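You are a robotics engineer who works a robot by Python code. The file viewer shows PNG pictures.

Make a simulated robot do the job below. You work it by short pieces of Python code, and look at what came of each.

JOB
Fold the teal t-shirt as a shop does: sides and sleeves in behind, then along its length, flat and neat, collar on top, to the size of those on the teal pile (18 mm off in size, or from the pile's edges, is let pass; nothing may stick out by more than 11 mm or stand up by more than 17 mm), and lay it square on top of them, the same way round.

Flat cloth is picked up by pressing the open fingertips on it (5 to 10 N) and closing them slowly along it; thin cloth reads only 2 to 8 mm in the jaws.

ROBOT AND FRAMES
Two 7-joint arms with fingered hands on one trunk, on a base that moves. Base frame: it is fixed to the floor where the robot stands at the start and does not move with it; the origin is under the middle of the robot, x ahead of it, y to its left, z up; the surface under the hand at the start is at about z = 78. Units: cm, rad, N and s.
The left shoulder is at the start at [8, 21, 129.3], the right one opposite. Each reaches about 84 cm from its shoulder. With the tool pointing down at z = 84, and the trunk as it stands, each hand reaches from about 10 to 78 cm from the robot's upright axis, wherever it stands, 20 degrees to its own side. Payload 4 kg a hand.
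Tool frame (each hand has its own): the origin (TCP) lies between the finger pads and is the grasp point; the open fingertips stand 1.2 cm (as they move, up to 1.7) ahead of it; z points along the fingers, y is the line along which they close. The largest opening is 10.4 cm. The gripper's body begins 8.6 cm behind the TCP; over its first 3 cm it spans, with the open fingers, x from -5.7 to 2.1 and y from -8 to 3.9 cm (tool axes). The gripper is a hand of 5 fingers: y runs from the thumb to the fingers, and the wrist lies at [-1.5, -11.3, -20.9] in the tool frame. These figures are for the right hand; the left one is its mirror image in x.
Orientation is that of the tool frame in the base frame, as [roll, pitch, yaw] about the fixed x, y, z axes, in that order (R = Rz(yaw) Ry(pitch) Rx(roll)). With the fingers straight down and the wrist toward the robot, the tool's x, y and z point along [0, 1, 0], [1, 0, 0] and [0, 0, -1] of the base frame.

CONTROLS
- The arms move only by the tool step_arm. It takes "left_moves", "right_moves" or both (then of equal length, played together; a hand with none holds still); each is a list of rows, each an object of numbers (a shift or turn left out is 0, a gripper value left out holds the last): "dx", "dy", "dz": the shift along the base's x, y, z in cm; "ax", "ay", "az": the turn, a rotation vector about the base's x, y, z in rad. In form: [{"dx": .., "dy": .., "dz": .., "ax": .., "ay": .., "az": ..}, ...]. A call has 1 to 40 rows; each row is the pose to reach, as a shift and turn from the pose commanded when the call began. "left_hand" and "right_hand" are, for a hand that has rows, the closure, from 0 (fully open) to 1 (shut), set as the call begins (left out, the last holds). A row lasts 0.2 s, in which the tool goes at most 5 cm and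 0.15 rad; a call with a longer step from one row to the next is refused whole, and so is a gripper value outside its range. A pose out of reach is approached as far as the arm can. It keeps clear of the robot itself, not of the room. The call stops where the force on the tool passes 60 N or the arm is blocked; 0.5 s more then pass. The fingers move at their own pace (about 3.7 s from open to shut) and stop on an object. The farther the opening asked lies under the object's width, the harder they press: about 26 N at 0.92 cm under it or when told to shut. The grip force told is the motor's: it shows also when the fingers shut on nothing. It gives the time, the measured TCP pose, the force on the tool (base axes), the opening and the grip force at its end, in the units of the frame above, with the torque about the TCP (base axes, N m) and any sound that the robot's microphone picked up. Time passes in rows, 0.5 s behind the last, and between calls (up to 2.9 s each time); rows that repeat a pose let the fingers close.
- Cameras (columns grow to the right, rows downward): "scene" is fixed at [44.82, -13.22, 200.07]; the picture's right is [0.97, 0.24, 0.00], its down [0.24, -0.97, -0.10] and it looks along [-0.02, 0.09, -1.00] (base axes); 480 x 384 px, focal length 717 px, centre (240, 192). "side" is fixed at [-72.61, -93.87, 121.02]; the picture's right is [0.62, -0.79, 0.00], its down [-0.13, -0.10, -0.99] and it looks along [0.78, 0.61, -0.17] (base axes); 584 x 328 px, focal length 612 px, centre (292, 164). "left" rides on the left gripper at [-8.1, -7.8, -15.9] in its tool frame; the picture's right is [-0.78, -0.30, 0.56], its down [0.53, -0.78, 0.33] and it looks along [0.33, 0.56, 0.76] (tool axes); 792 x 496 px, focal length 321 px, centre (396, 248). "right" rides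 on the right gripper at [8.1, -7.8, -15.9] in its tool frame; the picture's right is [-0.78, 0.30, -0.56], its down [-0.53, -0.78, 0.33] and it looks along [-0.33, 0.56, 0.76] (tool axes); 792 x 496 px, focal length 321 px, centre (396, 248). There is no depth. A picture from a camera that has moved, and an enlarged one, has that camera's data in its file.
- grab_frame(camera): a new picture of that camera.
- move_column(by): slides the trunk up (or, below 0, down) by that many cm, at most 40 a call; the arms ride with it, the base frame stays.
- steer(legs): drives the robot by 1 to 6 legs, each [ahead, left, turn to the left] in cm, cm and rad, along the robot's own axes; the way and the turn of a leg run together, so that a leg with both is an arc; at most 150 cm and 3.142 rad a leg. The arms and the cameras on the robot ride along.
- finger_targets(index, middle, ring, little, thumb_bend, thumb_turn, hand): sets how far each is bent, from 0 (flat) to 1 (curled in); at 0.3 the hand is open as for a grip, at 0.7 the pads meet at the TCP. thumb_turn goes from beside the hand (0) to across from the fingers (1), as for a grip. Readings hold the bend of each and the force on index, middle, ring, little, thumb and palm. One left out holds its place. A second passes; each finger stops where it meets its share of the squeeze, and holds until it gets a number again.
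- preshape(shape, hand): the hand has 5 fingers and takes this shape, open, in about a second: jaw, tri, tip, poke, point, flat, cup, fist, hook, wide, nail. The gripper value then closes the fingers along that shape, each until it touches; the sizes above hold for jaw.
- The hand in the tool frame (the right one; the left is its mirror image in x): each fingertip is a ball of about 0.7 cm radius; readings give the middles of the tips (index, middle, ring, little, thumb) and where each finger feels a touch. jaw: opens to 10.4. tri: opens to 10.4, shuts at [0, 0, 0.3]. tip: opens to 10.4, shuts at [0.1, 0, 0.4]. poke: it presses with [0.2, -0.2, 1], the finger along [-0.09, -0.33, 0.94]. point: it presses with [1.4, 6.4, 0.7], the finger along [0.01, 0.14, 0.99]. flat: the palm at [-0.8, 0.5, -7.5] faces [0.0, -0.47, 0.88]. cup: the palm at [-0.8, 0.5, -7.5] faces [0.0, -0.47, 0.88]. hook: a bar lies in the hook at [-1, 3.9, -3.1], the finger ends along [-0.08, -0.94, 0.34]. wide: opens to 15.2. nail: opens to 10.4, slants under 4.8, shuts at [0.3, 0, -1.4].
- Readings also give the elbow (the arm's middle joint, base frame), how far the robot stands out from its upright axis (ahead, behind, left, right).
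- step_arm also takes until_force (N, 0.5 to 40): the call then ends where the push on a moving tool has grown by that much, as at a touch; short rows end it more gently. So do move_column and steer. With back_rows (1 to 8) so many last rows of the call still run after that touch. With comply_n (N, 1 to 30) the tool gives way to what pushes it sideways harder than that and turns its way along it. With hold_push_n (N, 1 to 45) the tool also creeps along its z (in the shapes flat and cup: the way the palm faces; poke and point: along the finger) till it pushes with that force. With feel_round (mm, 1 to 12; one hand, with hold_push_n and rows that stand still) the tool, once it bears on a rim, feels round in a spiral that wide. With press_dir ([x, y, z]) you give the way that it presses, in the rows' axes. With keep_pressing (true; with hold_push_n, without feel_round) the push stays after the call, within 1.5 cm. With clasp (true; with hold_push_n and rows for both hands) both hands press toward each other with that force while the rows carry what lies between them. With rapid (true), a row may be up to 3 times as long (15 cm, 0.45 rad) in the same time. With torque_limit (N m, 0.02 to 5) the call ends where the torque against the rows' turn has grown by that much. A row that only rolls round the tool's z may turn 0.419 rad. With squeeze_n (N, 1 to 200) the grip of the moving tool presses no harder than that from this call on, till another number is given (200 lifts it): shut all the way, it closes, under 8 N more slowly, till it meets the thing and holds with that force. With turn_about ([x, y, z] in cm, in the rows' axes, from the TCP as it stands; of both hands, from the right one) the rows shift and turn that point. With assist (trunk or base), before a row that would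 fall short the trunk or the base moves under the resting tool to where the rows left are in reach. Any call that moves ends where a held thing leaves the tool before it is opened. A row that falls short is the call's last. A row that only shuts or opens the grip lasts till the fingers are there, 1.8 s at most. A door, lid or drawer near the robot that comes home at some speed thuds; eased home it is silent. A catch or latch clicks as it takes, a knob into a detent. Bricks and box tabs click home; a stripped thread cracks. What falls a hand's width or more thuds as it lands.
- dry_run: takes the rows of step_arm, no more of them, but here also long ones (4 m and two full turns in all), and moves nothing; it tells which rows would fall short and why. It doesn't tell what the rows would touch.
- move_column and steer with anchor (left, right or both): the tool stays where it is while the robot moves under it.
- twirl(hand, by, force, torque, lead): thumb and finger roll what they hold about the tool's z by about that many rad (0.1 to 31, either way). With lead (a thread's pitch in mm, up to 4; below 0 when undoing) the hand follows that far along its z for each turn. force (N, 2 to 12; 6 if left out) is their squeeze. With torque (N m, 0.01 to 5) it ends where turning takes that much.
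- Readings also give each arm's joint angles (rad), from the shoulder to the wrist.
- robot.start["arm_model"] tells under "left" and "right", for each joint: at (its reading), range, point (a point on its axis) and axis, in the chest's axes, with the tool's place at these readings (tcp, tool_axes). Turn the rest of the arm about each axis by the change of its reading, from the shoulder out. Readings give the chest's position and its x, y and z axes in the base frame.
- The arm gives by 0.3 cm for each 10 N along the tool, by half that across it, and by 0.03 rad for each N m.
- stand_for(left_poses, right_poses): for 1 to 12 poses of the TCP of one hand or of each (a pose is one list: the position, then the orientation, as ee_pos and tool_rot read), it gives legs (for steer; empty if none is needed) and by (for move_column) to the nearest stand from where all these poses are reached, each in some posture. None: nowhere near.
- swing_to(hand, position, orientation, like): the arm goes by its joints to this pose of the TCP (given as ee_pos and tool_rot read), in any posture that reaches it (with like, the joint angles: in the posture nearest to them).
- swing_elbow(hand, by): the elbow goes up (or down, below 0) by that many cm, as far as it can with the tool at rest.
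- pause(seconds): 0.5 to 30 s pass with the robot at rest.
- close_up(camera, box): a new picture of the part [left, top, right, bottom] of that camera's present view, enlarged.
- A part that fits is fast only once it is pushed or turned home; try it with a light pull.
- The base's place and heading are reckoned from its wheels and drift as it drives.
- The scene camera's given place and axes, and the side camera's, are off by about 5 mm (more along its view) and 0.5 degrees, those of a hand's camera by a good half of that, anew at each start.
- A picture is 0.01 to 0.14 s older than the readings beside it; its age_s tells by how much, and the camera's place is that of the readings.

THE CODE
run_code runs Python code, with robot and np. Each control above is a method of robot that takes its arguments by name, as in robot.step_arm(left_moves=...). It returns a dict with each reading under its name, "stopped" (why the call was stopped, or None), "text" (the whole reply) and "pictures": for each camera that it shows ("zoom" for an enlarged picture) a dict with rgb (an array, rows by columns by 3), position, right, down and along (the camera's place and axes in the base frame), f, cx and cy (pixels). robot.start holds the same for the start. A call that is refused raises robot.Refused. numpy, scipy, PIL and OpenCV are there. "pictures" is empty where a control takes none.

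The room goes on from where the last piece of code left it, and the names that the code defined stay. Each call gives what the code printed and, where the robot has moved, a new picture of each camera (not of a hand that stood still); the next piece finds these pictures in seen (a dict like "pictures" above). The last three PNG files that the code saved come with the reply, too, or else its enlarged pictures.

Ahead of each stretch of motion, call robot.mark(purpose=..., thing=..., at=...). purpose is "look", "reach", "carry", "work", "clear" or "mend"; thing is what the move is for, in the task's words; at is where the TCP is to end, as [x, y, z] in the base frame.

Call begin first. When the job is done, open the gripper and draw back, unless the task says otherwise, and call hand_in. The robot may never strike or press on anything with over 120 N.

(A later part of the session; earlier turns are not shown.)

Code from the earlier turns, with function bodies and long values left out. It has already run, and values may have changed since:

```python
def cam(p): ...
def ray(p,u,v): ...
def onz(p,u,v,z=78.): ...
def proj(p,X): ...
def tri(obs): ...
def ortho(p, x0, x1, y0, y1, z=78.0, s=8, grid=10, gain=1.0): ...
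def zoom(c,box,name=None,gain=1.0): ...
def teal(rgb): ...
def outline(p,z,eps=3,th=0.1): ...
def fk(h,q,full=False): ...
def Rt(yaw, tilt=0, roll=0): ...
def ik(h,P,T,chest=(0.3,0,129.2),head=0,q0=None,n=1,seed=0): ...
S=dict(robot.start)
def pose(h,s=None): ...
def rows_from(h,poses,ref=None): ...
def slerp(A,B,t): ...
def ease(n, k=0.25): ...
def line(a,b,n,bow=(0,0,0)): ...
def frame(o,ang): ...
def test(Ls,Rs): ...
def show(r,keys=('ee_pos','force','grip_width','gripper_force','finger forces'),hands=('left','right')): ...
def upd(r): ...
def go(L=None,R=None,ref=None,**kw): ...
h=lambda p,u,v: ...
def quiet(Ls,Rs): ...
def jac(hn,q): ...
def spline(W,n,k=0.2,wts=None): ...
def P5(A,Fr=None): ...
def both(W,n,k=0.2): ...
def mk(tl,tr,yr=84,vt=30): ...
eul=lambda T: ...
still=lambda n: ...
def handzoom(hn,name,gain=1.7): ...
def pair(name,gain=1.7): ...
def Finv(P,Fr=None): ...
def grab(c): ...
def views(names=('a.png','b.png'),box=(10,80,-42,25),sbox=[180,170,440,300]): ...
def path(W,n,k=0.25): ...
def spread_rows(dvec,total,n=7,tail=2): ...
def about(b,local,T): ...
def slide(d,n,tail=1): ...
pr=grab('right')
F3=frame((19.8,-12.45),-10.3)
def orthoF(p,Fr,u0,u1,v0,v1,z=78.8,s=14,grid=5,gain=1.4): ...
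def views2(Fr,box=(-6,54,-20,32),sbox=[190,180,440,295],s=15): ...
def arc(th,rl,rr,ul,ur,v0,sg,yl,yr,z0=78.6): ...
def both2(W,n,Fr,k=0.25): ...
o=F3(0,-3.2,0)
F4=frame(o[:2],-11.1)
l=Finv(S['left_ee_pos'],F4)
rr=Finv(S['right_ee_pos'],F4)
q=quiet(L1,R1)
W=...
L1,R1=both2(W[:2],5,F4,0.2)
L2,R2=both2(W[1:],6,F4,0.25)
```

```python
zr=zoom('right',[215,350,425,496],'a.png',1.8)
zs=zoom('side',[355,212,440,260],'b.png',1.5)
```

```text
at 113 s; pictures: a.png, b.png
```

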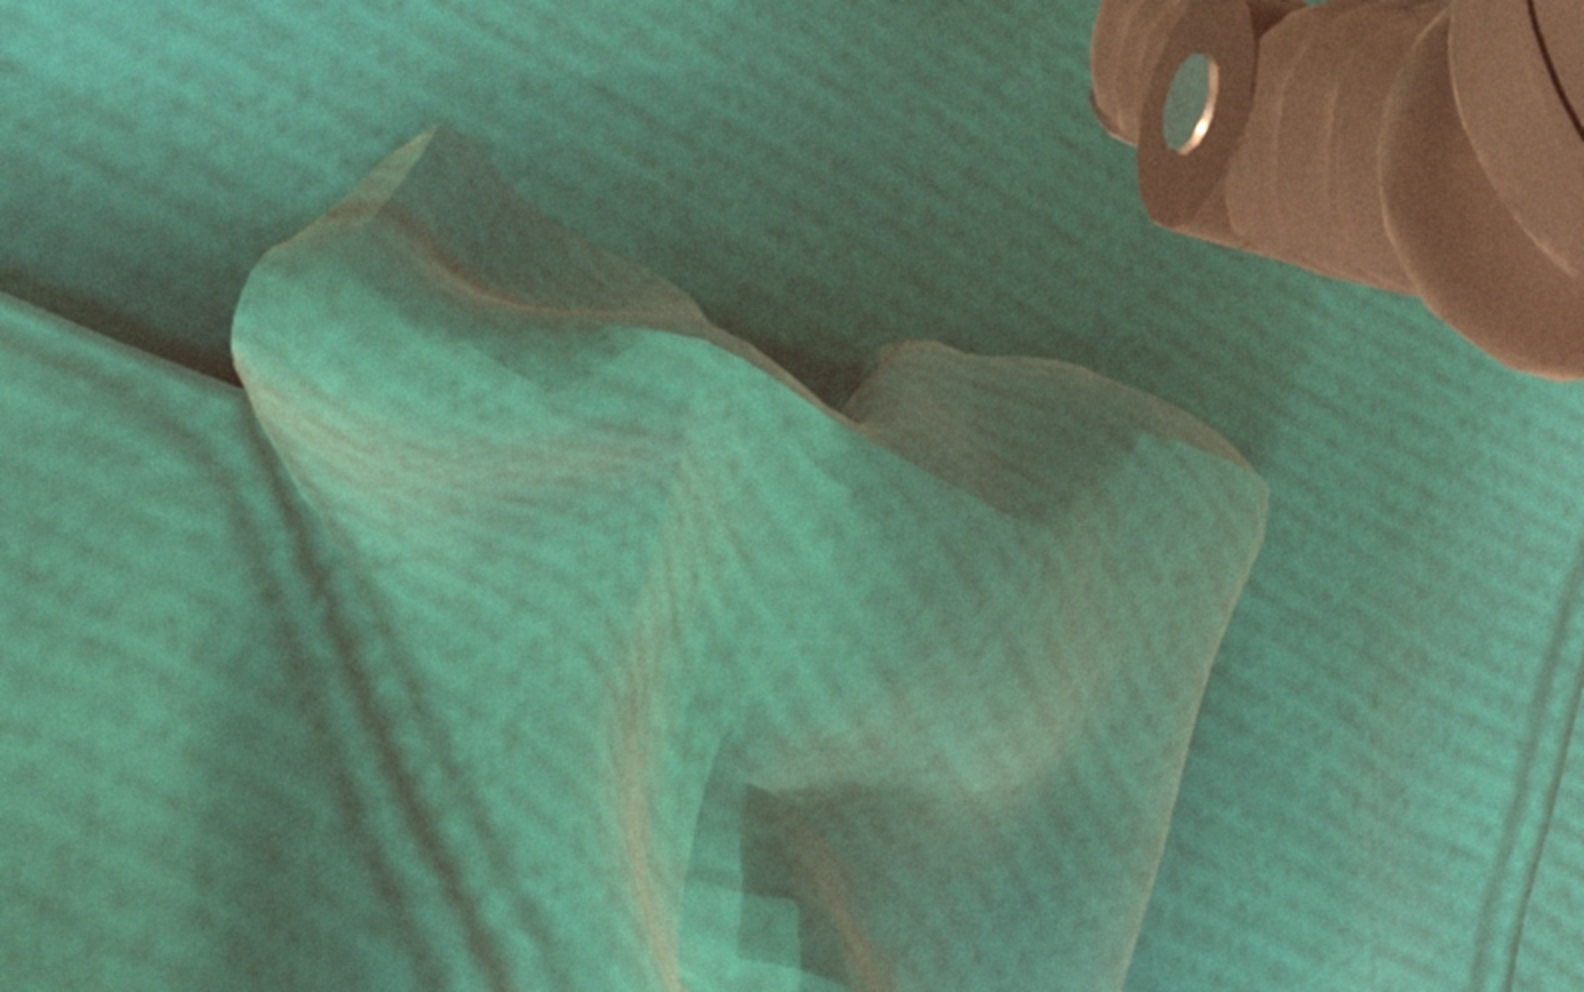

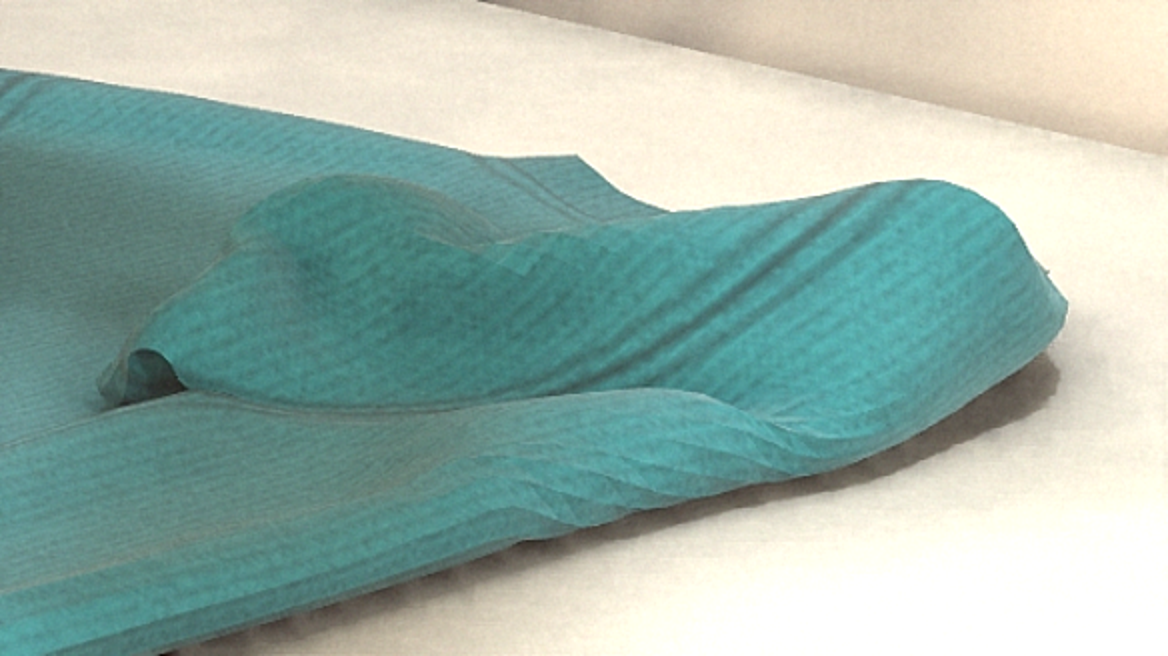

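```python
robot.mark(purpose='mend',thing='teal t-shirt: top edge of the first sleeve',at=F4(38.3,-1.5,81).tolist())
L1=P5(spline([[2,0,86,-101,0],[2.4,9,86,-101,0],[2.8,16,83,-101,0]],13),F4)
R1=P5(spline([[32.5,5,87,80,0],[36,1.5,87,35,0],[38.3,-1.5,84,-11,0]],13,0.15,wts=[1,1]),F4)
q=quiet(L1,R1);print(q)
r=go(L1,R1,right_hand=0.7)
pr=grab('right');orthoF(pr,F4,28,52,-12,14,z=81,s=30,grid=2).save('a.png')
zr=zoom('right',[200,220,500,470],'b.png',1.7)
```

```text
Traceback (most recent call last):
  File "code53", line 4, in <module>
    R1=P5(spline([[32.5,5,87,80,0],[36,1.5,87,35,0],[38.3,-1.5,84,-11,0]],13,0.15,wts=[1,1]),F4)
          ~~~~~~^^^^^^^^^^^^^^^^^^^^^^^^^^^^^^^^^^^^^^^^^^^^^^^^^^^^^^^^^^^^^^^^^^^^^^^^^^^^
  File "code14", line 5, in spline
    s=np.r_[0,np.cumsum(wts if wts is not None else np.linalg.norm(np.diff(W[:,:3],axis=0),axis=1))];s/=s[-1]
                                                                                                     ^^^^^^^^
numpy._core._exceptions._UFuncOutputCastingError: Cannot cast ufunc 'divide' output from dtype('float64') to dtype('int64') with casting rule 'same_kind'
at 113 s; pictures: none, as the robot has not moved
```

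```python
R1=P5(spline([[32.5,5,87,80,0],[36,1.5,87,35,0],[38.3,-1.5,84,-11,0]],14,0.15,wts=[1.,1.]),F4)
L1=P5(spline([[2,0,86,-101,0],[2.4,9,86,-101,0],[2.8,16,83,-101,0]],14),F4)
q=quiet(L1,R1);print(q)
r=go(L1,R1,right_hand=0.7)
pr=grab('right');orthoF(pr,F4,28,52,-12,14,z=81,s=30,grid=2).save('a.png')
zr=zoom('right',[200,220,500,470],'b.png',1.7)
```

```text
every row is in reach
t 116.2 stopped None chest [0.22, -0.12, 124.21]
  left {'ee_pos': [25.07, -0.47, 83.04], 'force': [1.7, -1.3, 0.4], 'grip_width': 3.31, 'gripper_force': 0.0, 'finger forces': [0.0, 0.1, 0.0, 0.0, 0.1, 0.0]}
  right {'ee_pos': [56.52, -24.44, 84.03], 'force': [1.4, 0.3, 0.6], 'grip_width': 3.17, 'gripper_force': 0.1, 'finger forces': [0.0, 0.0, 0.1, 0.1, 0.0, 0.1]}
at 116 s; pictures: scene, right, left, side, a.png, b.png
```

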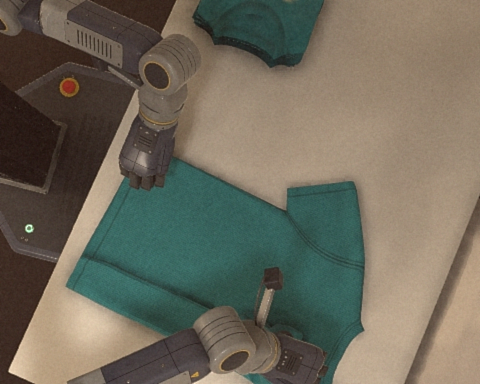

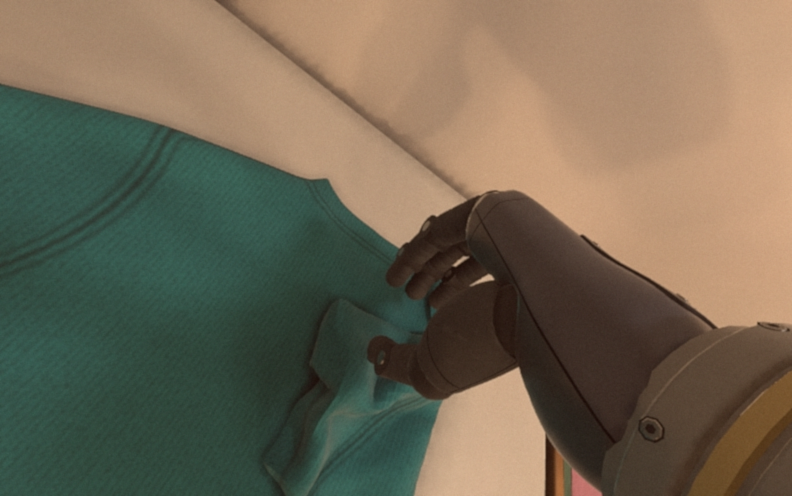

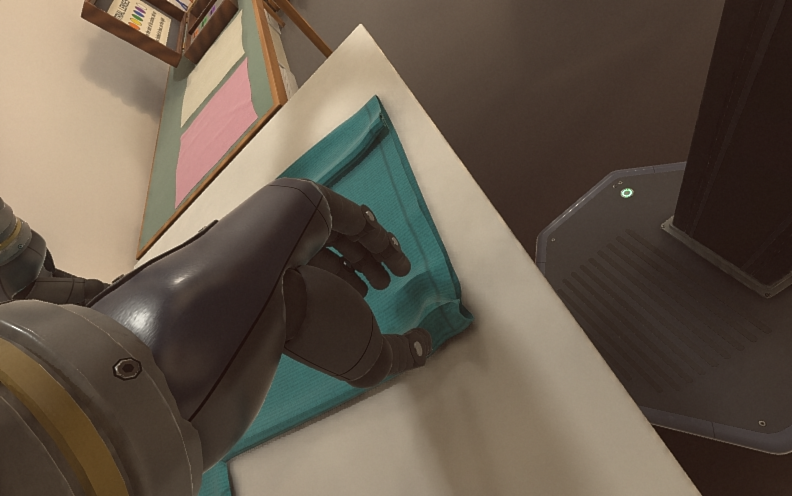

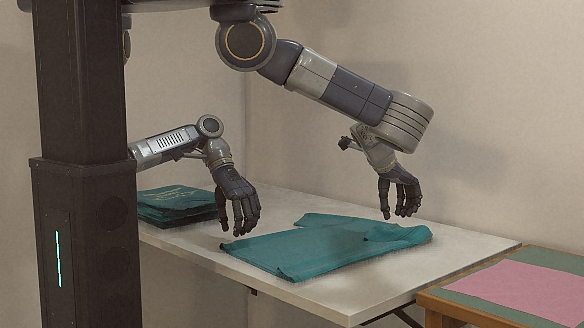

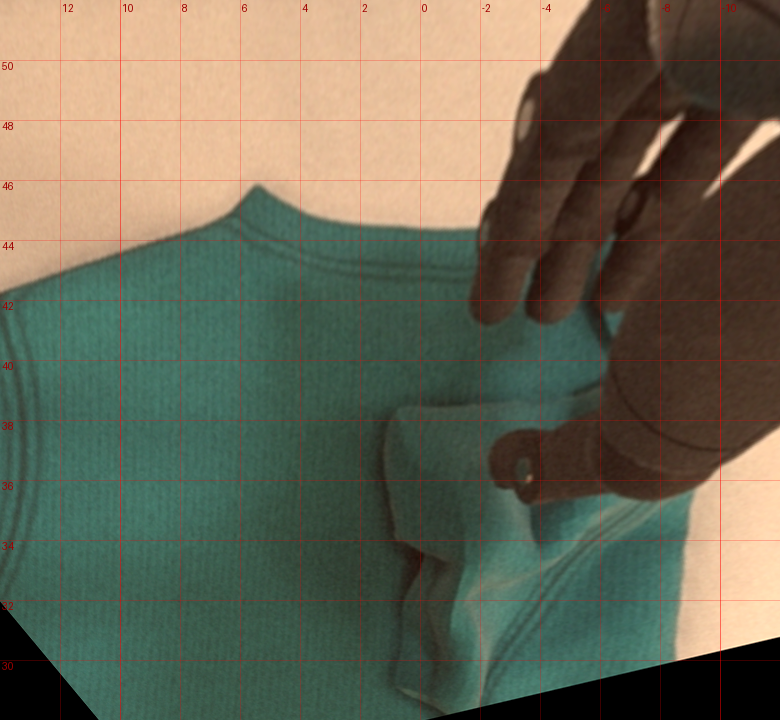

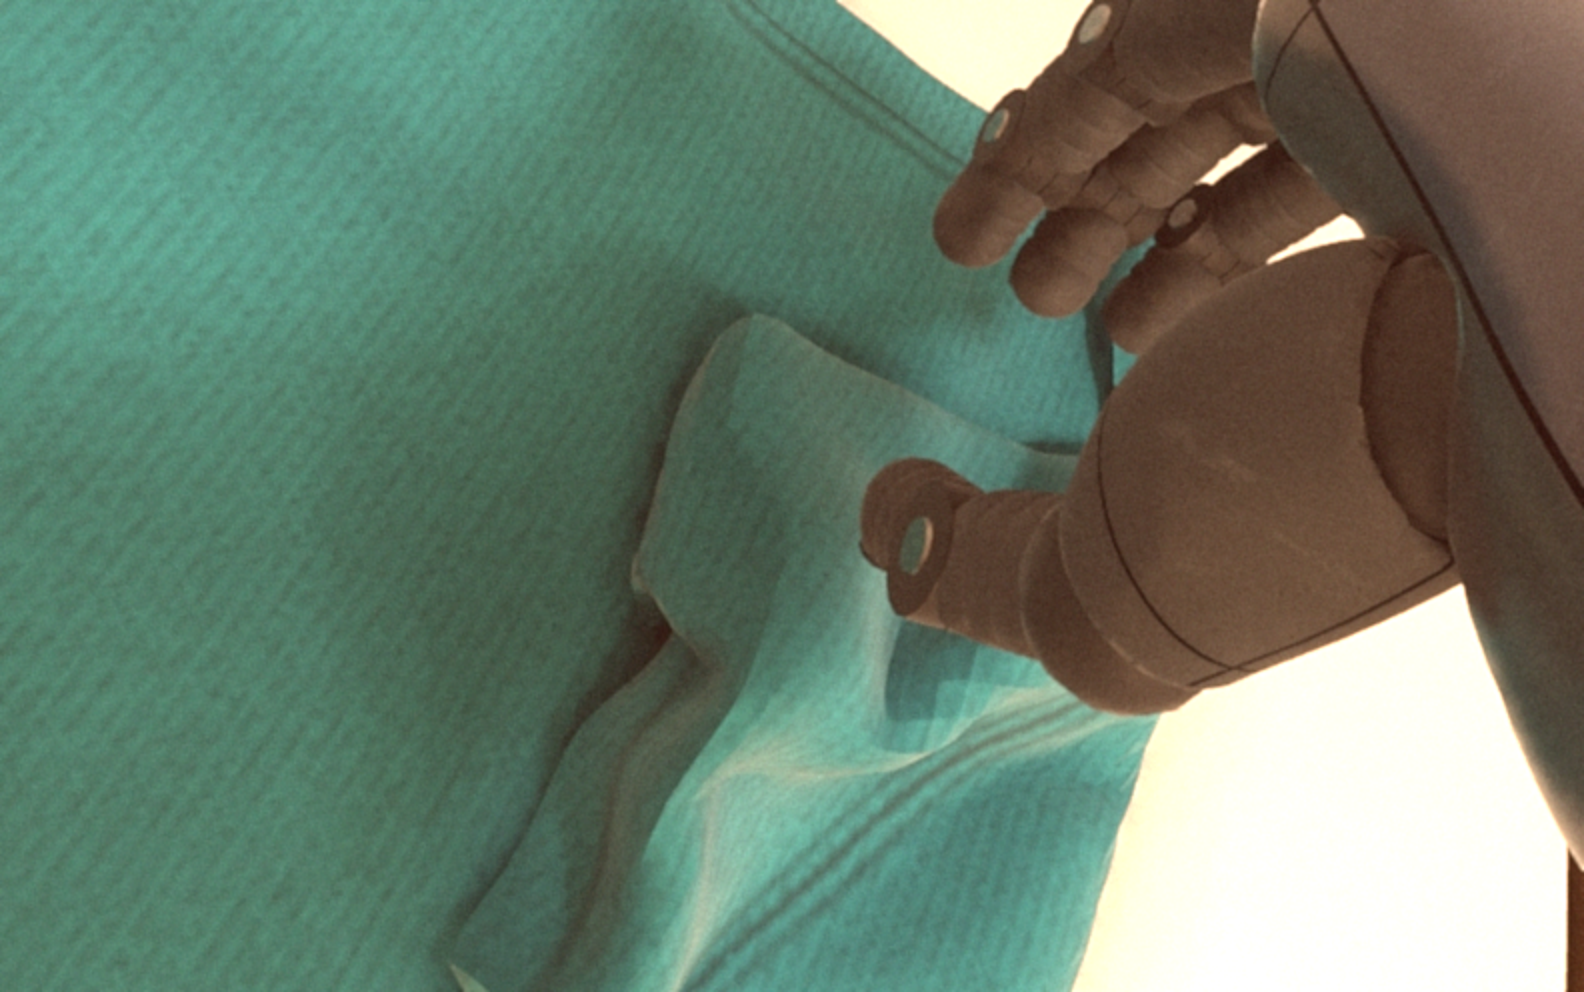

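```python
b=pose('right');g=(F4(38.0,-1.0,80.8),Rt(-11))
r=go(None,line(b,g,4))
r=go(None,[g]*8,right_hand=1)
R1=P5(spline([[38.0,-1.0,80.8,-11,0,0],[38.8,-0.7,82.8,-15,0,5],[39.8,0.0,84,-22,0,12]],6,0.3),F4)
print(np.round(R1[-1][1][:,2],2))
r=go(None,R1)
zr=zoom('right',[160,200,500,470],'a.png',1.7)
zs=zoom('side',[340,195,440,260],'b.png',1.5)
```

```text
t 117.3 stopped None chest [0.23, -0.11, 124.22]
  left {'ee_pos': [25.09, -0.47, 83.05], 'force': [1.8, -1.1, 0.6], 'grip_width': 3.31, 'gripper_force': 0.0, 'finger forces': [0.1, 0.0, 0.0, 0.0, 0.0, 0.0]}
  right {'ee_pos': [56.3, -23.83, 80.76], 'force': [1.5, 0.1, 1.5], 'grip_width': 3.17, 'gripper_force': 0.1, 'finger forces': [0.0, 0.0, 0.0, 0.1, 0.1, 0.0]}
t 119.3 stopped None chest [0.23, -0.11, 124.22]
  left {'ee_pos': [25.09, -0.46, 83.05], 'force': [1.7, -1.2, 0.5], 'grip_width': 3.31, 'gripper_force': 0.0, 'finger forces': [0.0, 0.1, 0.0, 0.1, 0.0, 0.1]}
  right {'ee_pos': [56.28, -23.92, 80.78], 'force': [0.9, 0.3, 1.5], 'grip_width': 0.0, 'gripper_force': 25.3, 'finger forces': [0.1, 0.0, 0.0, 0.1, 0.0, 0.0]}
[ 0.08  0.19 -0.98]
t 120.9 stopped None chest [0.22, -0.11, 124.28]
  left {'ee_pos': [25.09, -0.47, 83.06], 'force': [1.8, -1.2, 0.6], 'grip_width': 3.31, 'gripper_force': 0.1, 'finger forces': [0.1, 0.0, 0.0, 0.1, 0.0, 0.1]}
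  right {'ee_pos': [58.36, -23.3, 84.1], 'force': [0.5, 1.3, 0.5], 'grip_width': 0.0, 'gripper_force': 3.2, 'finger forces': [0.1, 0.0, 0.0, 0.1, 0.0, 0.0]}
at 121 s; pictures: scene, right, side, a.png, b.png
```

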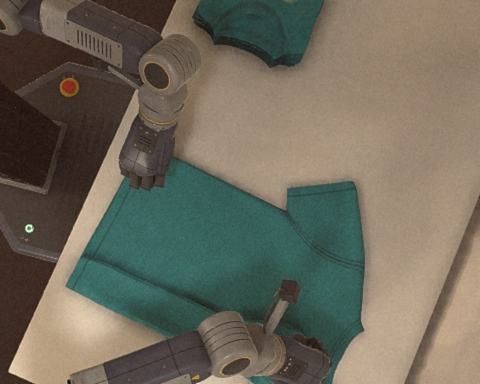

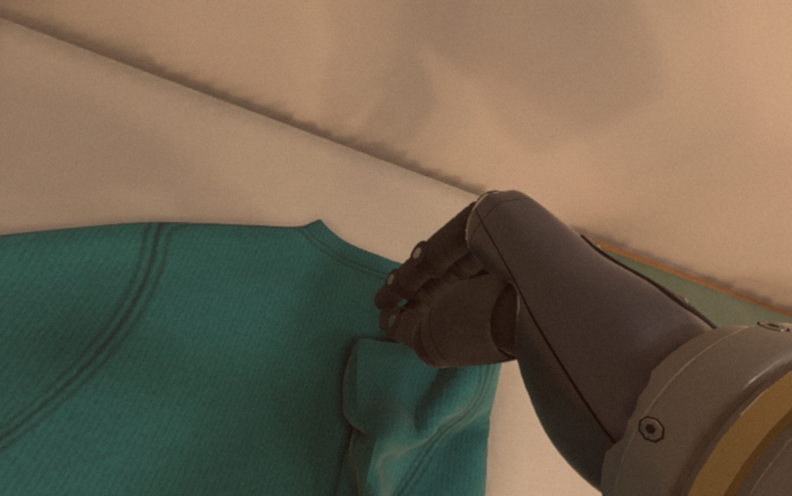

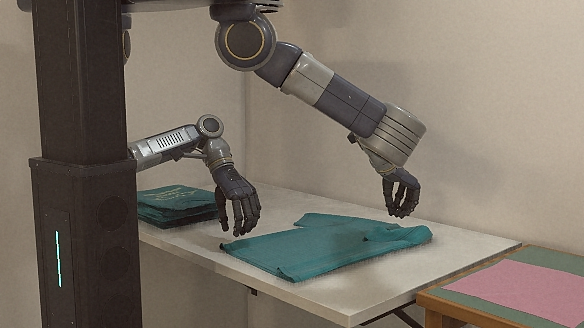

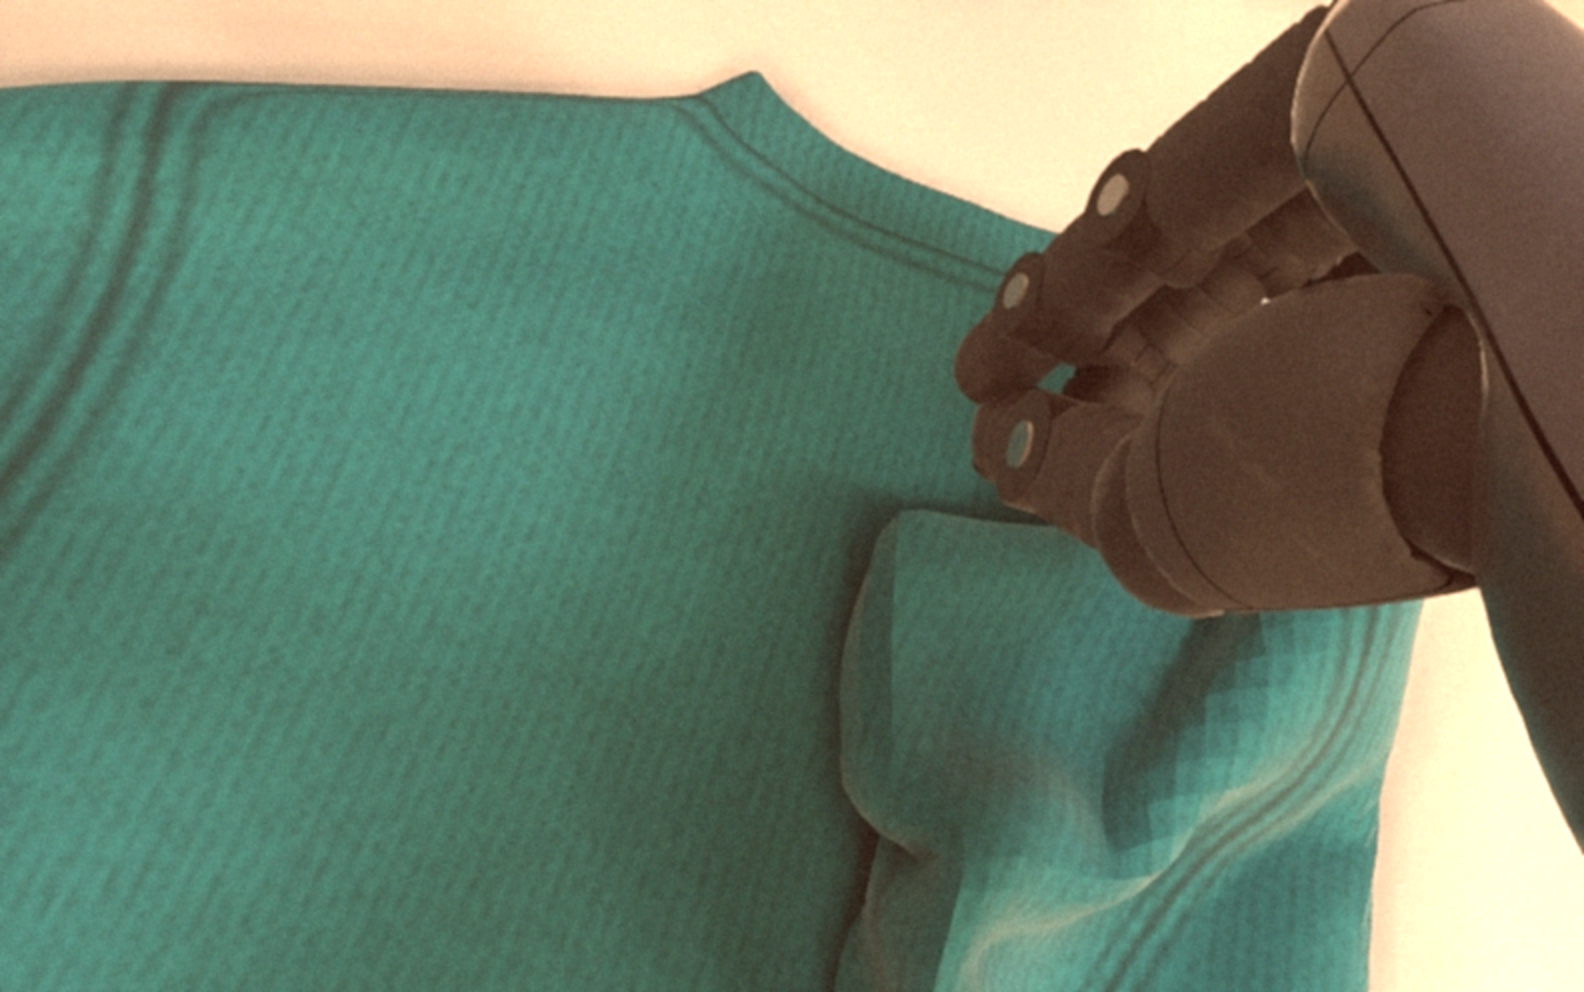

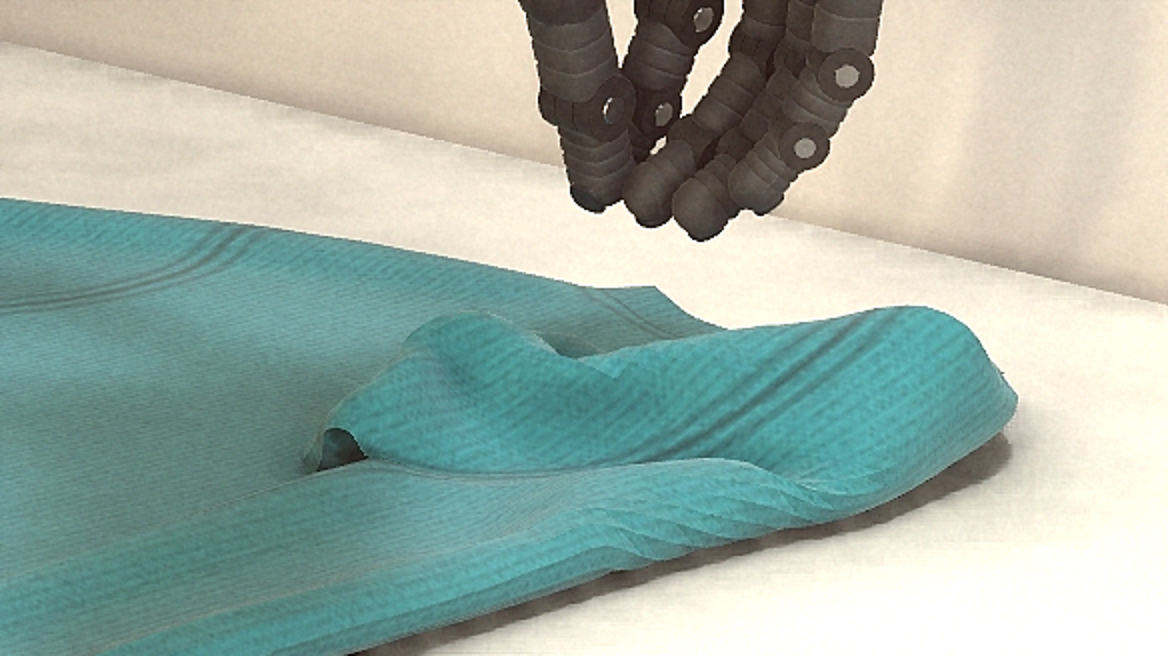

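```python
b=pose('right')
R1=P5(spline([[39.8,0.0,84,-22,0,12],[38.9,-0.8,83,-14,0,4],[38.6,-1.1,82,-11,0,0],[38.6,-1.1,79.9,-11,0,0]],9,0.25,wts=[1.,1.,1.2]),F4)
r=go(None,R1,right_hand=0.68)
zr=zoom('right',[260,220,480,420],'a.png',1.7)
R1=[(F4(38.6-1.5*min(1,(i+1)/6),-1.1,79.9),Rt(-11)) for i in range(9)]
r=go(None,R1,right_hand=1)
zr=zoom('right',[260,220,480,420],'b.png',1.7)
zs=zoom('side',[340,195,440,260],'c.png',1.5)
```

```text
t 123.2 stopped None chest [0.23, -0.11, 124.3]
  left {'ee_pos': [25.09, -0.46, 83.04], 'force': [1.8, -1.1, 0.6], 'grip_width': 3.31, 'gripper_force': 0.1, 'finger forces': [0.0, 0.1, 0.0, 0.0, 0.0, 0.0]}
  right {'ee_pos': [56.82, -24.05, 79.85], 'force': [1.4, 1.4, 0.9], 'grip_width': 3.24, 'gripper_force': 0.1, 'finger forces': [0.0, 0.0, 0.1, 0.1, 0.0, 0.0]}
t 125.5 stopped None chest [0.22, -0.11, 124.3]
  left {'ee_pos': [25.08, -0.47, 83.05], 'force': [1.8, -1.2, 0.6], 'grip_width': 3.31, 'gripper_force': 0.0, 'finger forces': [0.1, 0.1, 0.0, 0.0, 0.0, 0.1]}
  right {'ee_pos': [55.47, -23.88, 79.92], 'force': [1.5, 1.8, 0.4], 'grip_width': 0.0, 'gripper_force': 26.2, 'finger forces': [0.0, 0.0, 0.0, 0.0, 0.0, 0.0]}
at 125 s; pictures: scene, right, side, a.png, b.png, c.png
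```

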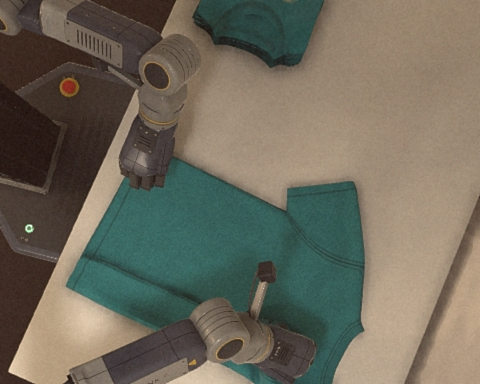

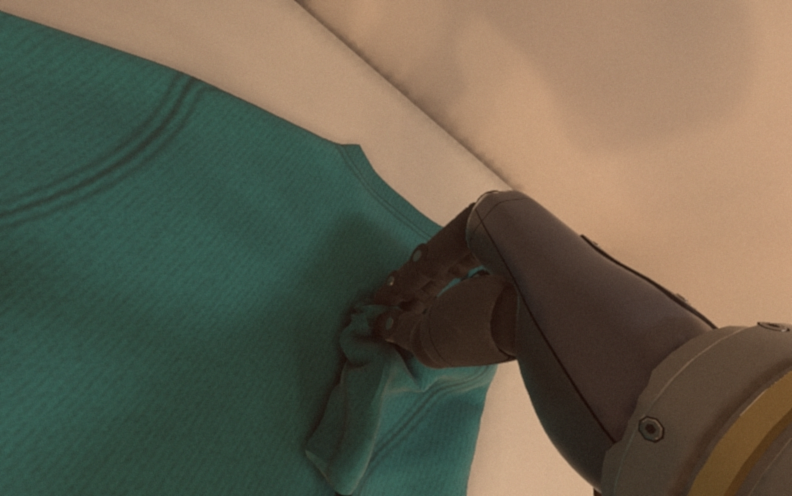

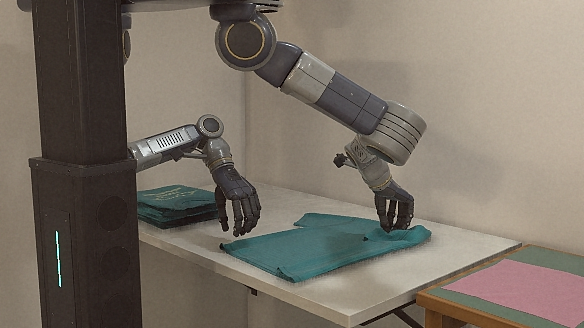

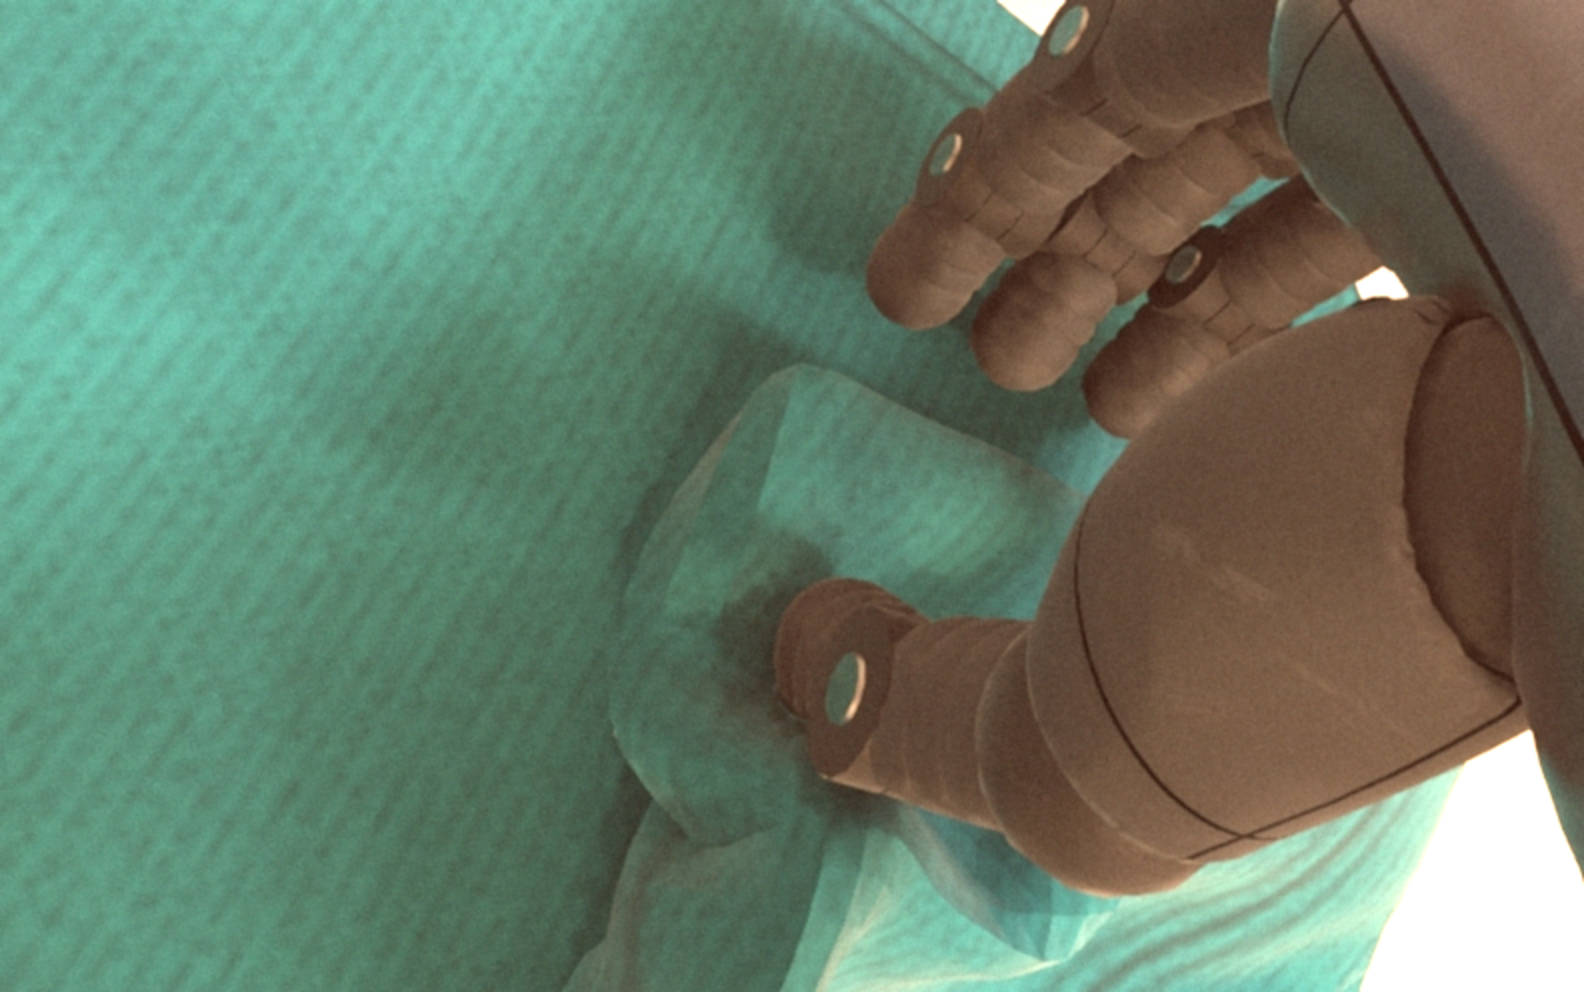

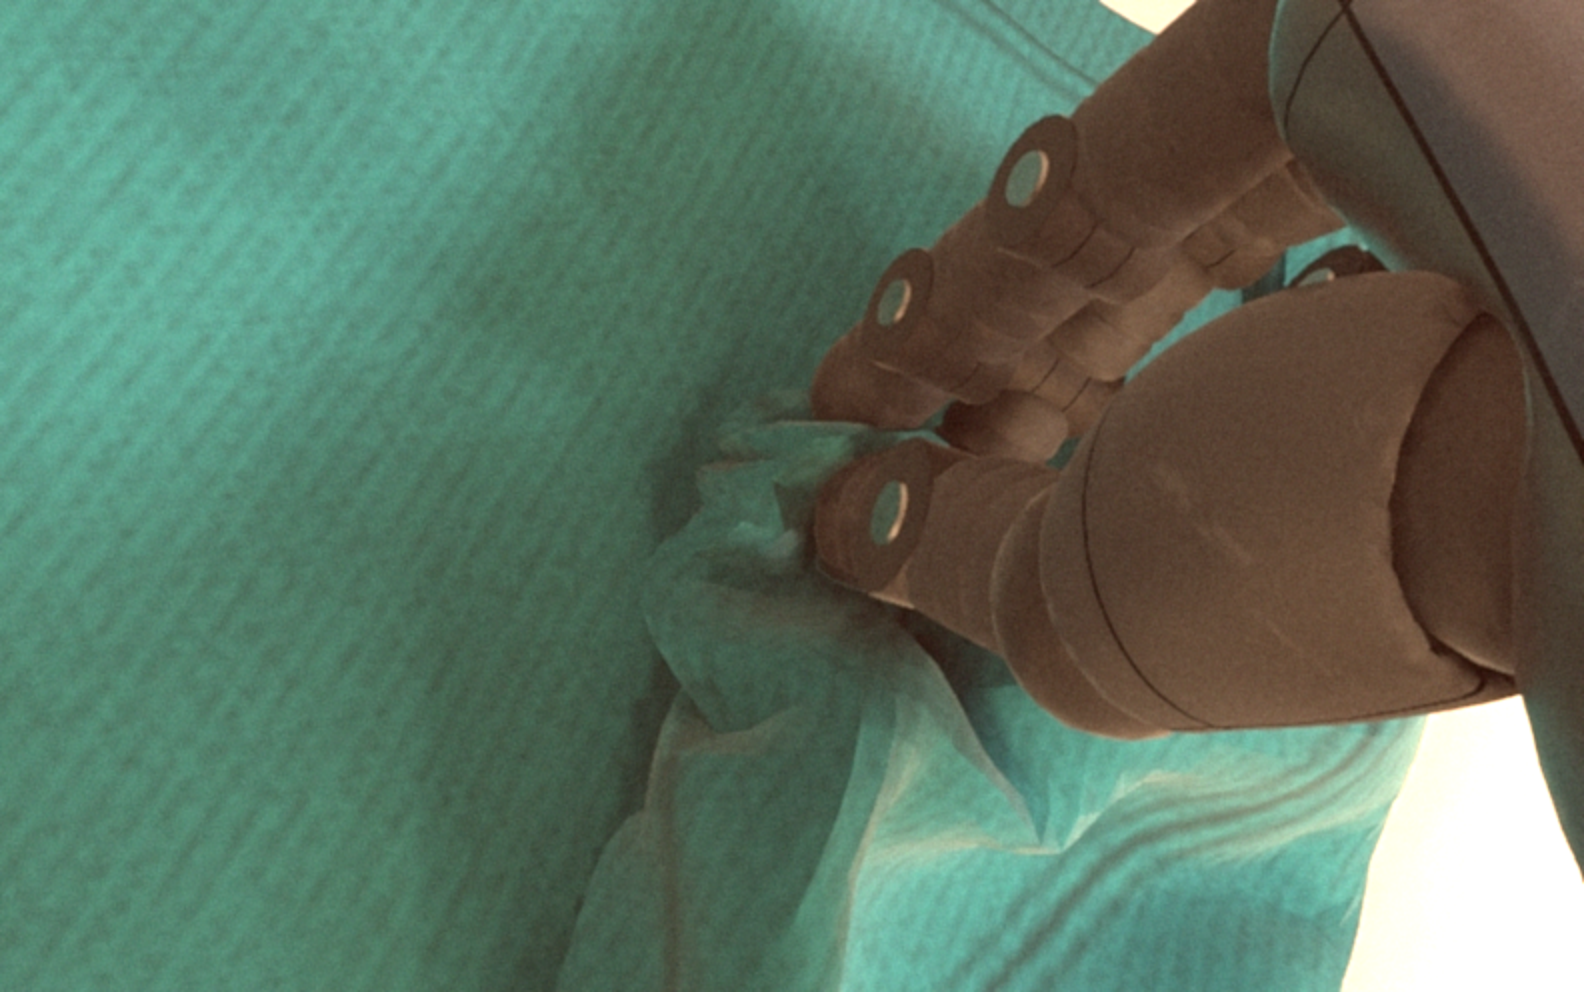

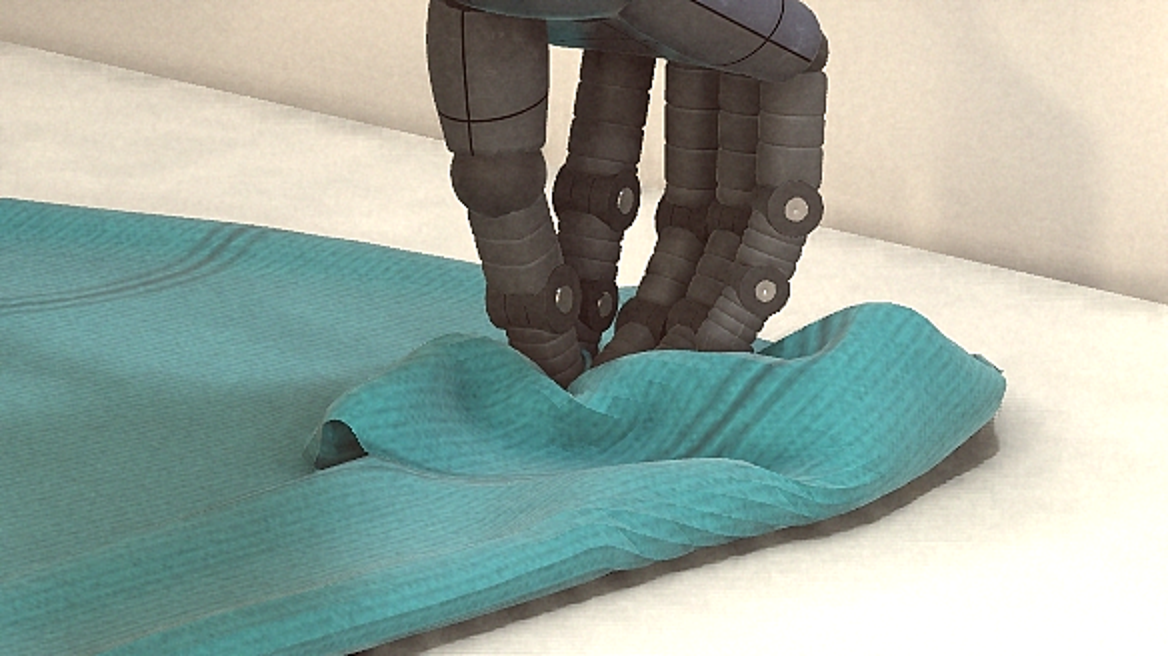

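```python
R1=P5(spline([[37.1,-1.1,79.9,-11,0,0],[38.2,-0.4,82,-15,0,4],[39.8,1.0,83,-24,0,10]],6,0.3),F4)
r=go(None,R1)
zr=zoom('right',[160,200,500,496],'a.png',1.7)
zs=zoom('side',[340,195,440,260],'b.png',1.5)
orthoF(grab('scene'),F4,15,54,-16,32,s=18).save('c.png')
```

```text
t 127.1 stopped None chest [0.23, -0.11, 124.26]
  left {'ee_pos': [25.09, -0.46, 83.05], 'force': [1.8, -1.3, 0.7], 'grip_width': 3.31, 'gripper_force': 0.1, 'finger forces': [0.0, 0.0, 0.0, 0.0, 0.0, 0.0]}
  right {'ee_pos': [58.45, -22.27, 82.97], 'force': [1.5, 0.2, 0.5], 'grip_width': 0.0, 'gripper_force': 25.4, 'finger forces': [0.0, 0.0, 0.1, 0.1, 0.0, 0.0]}
at 127 s; pictures: scene, right, side, a.png, b.png, c.png
```

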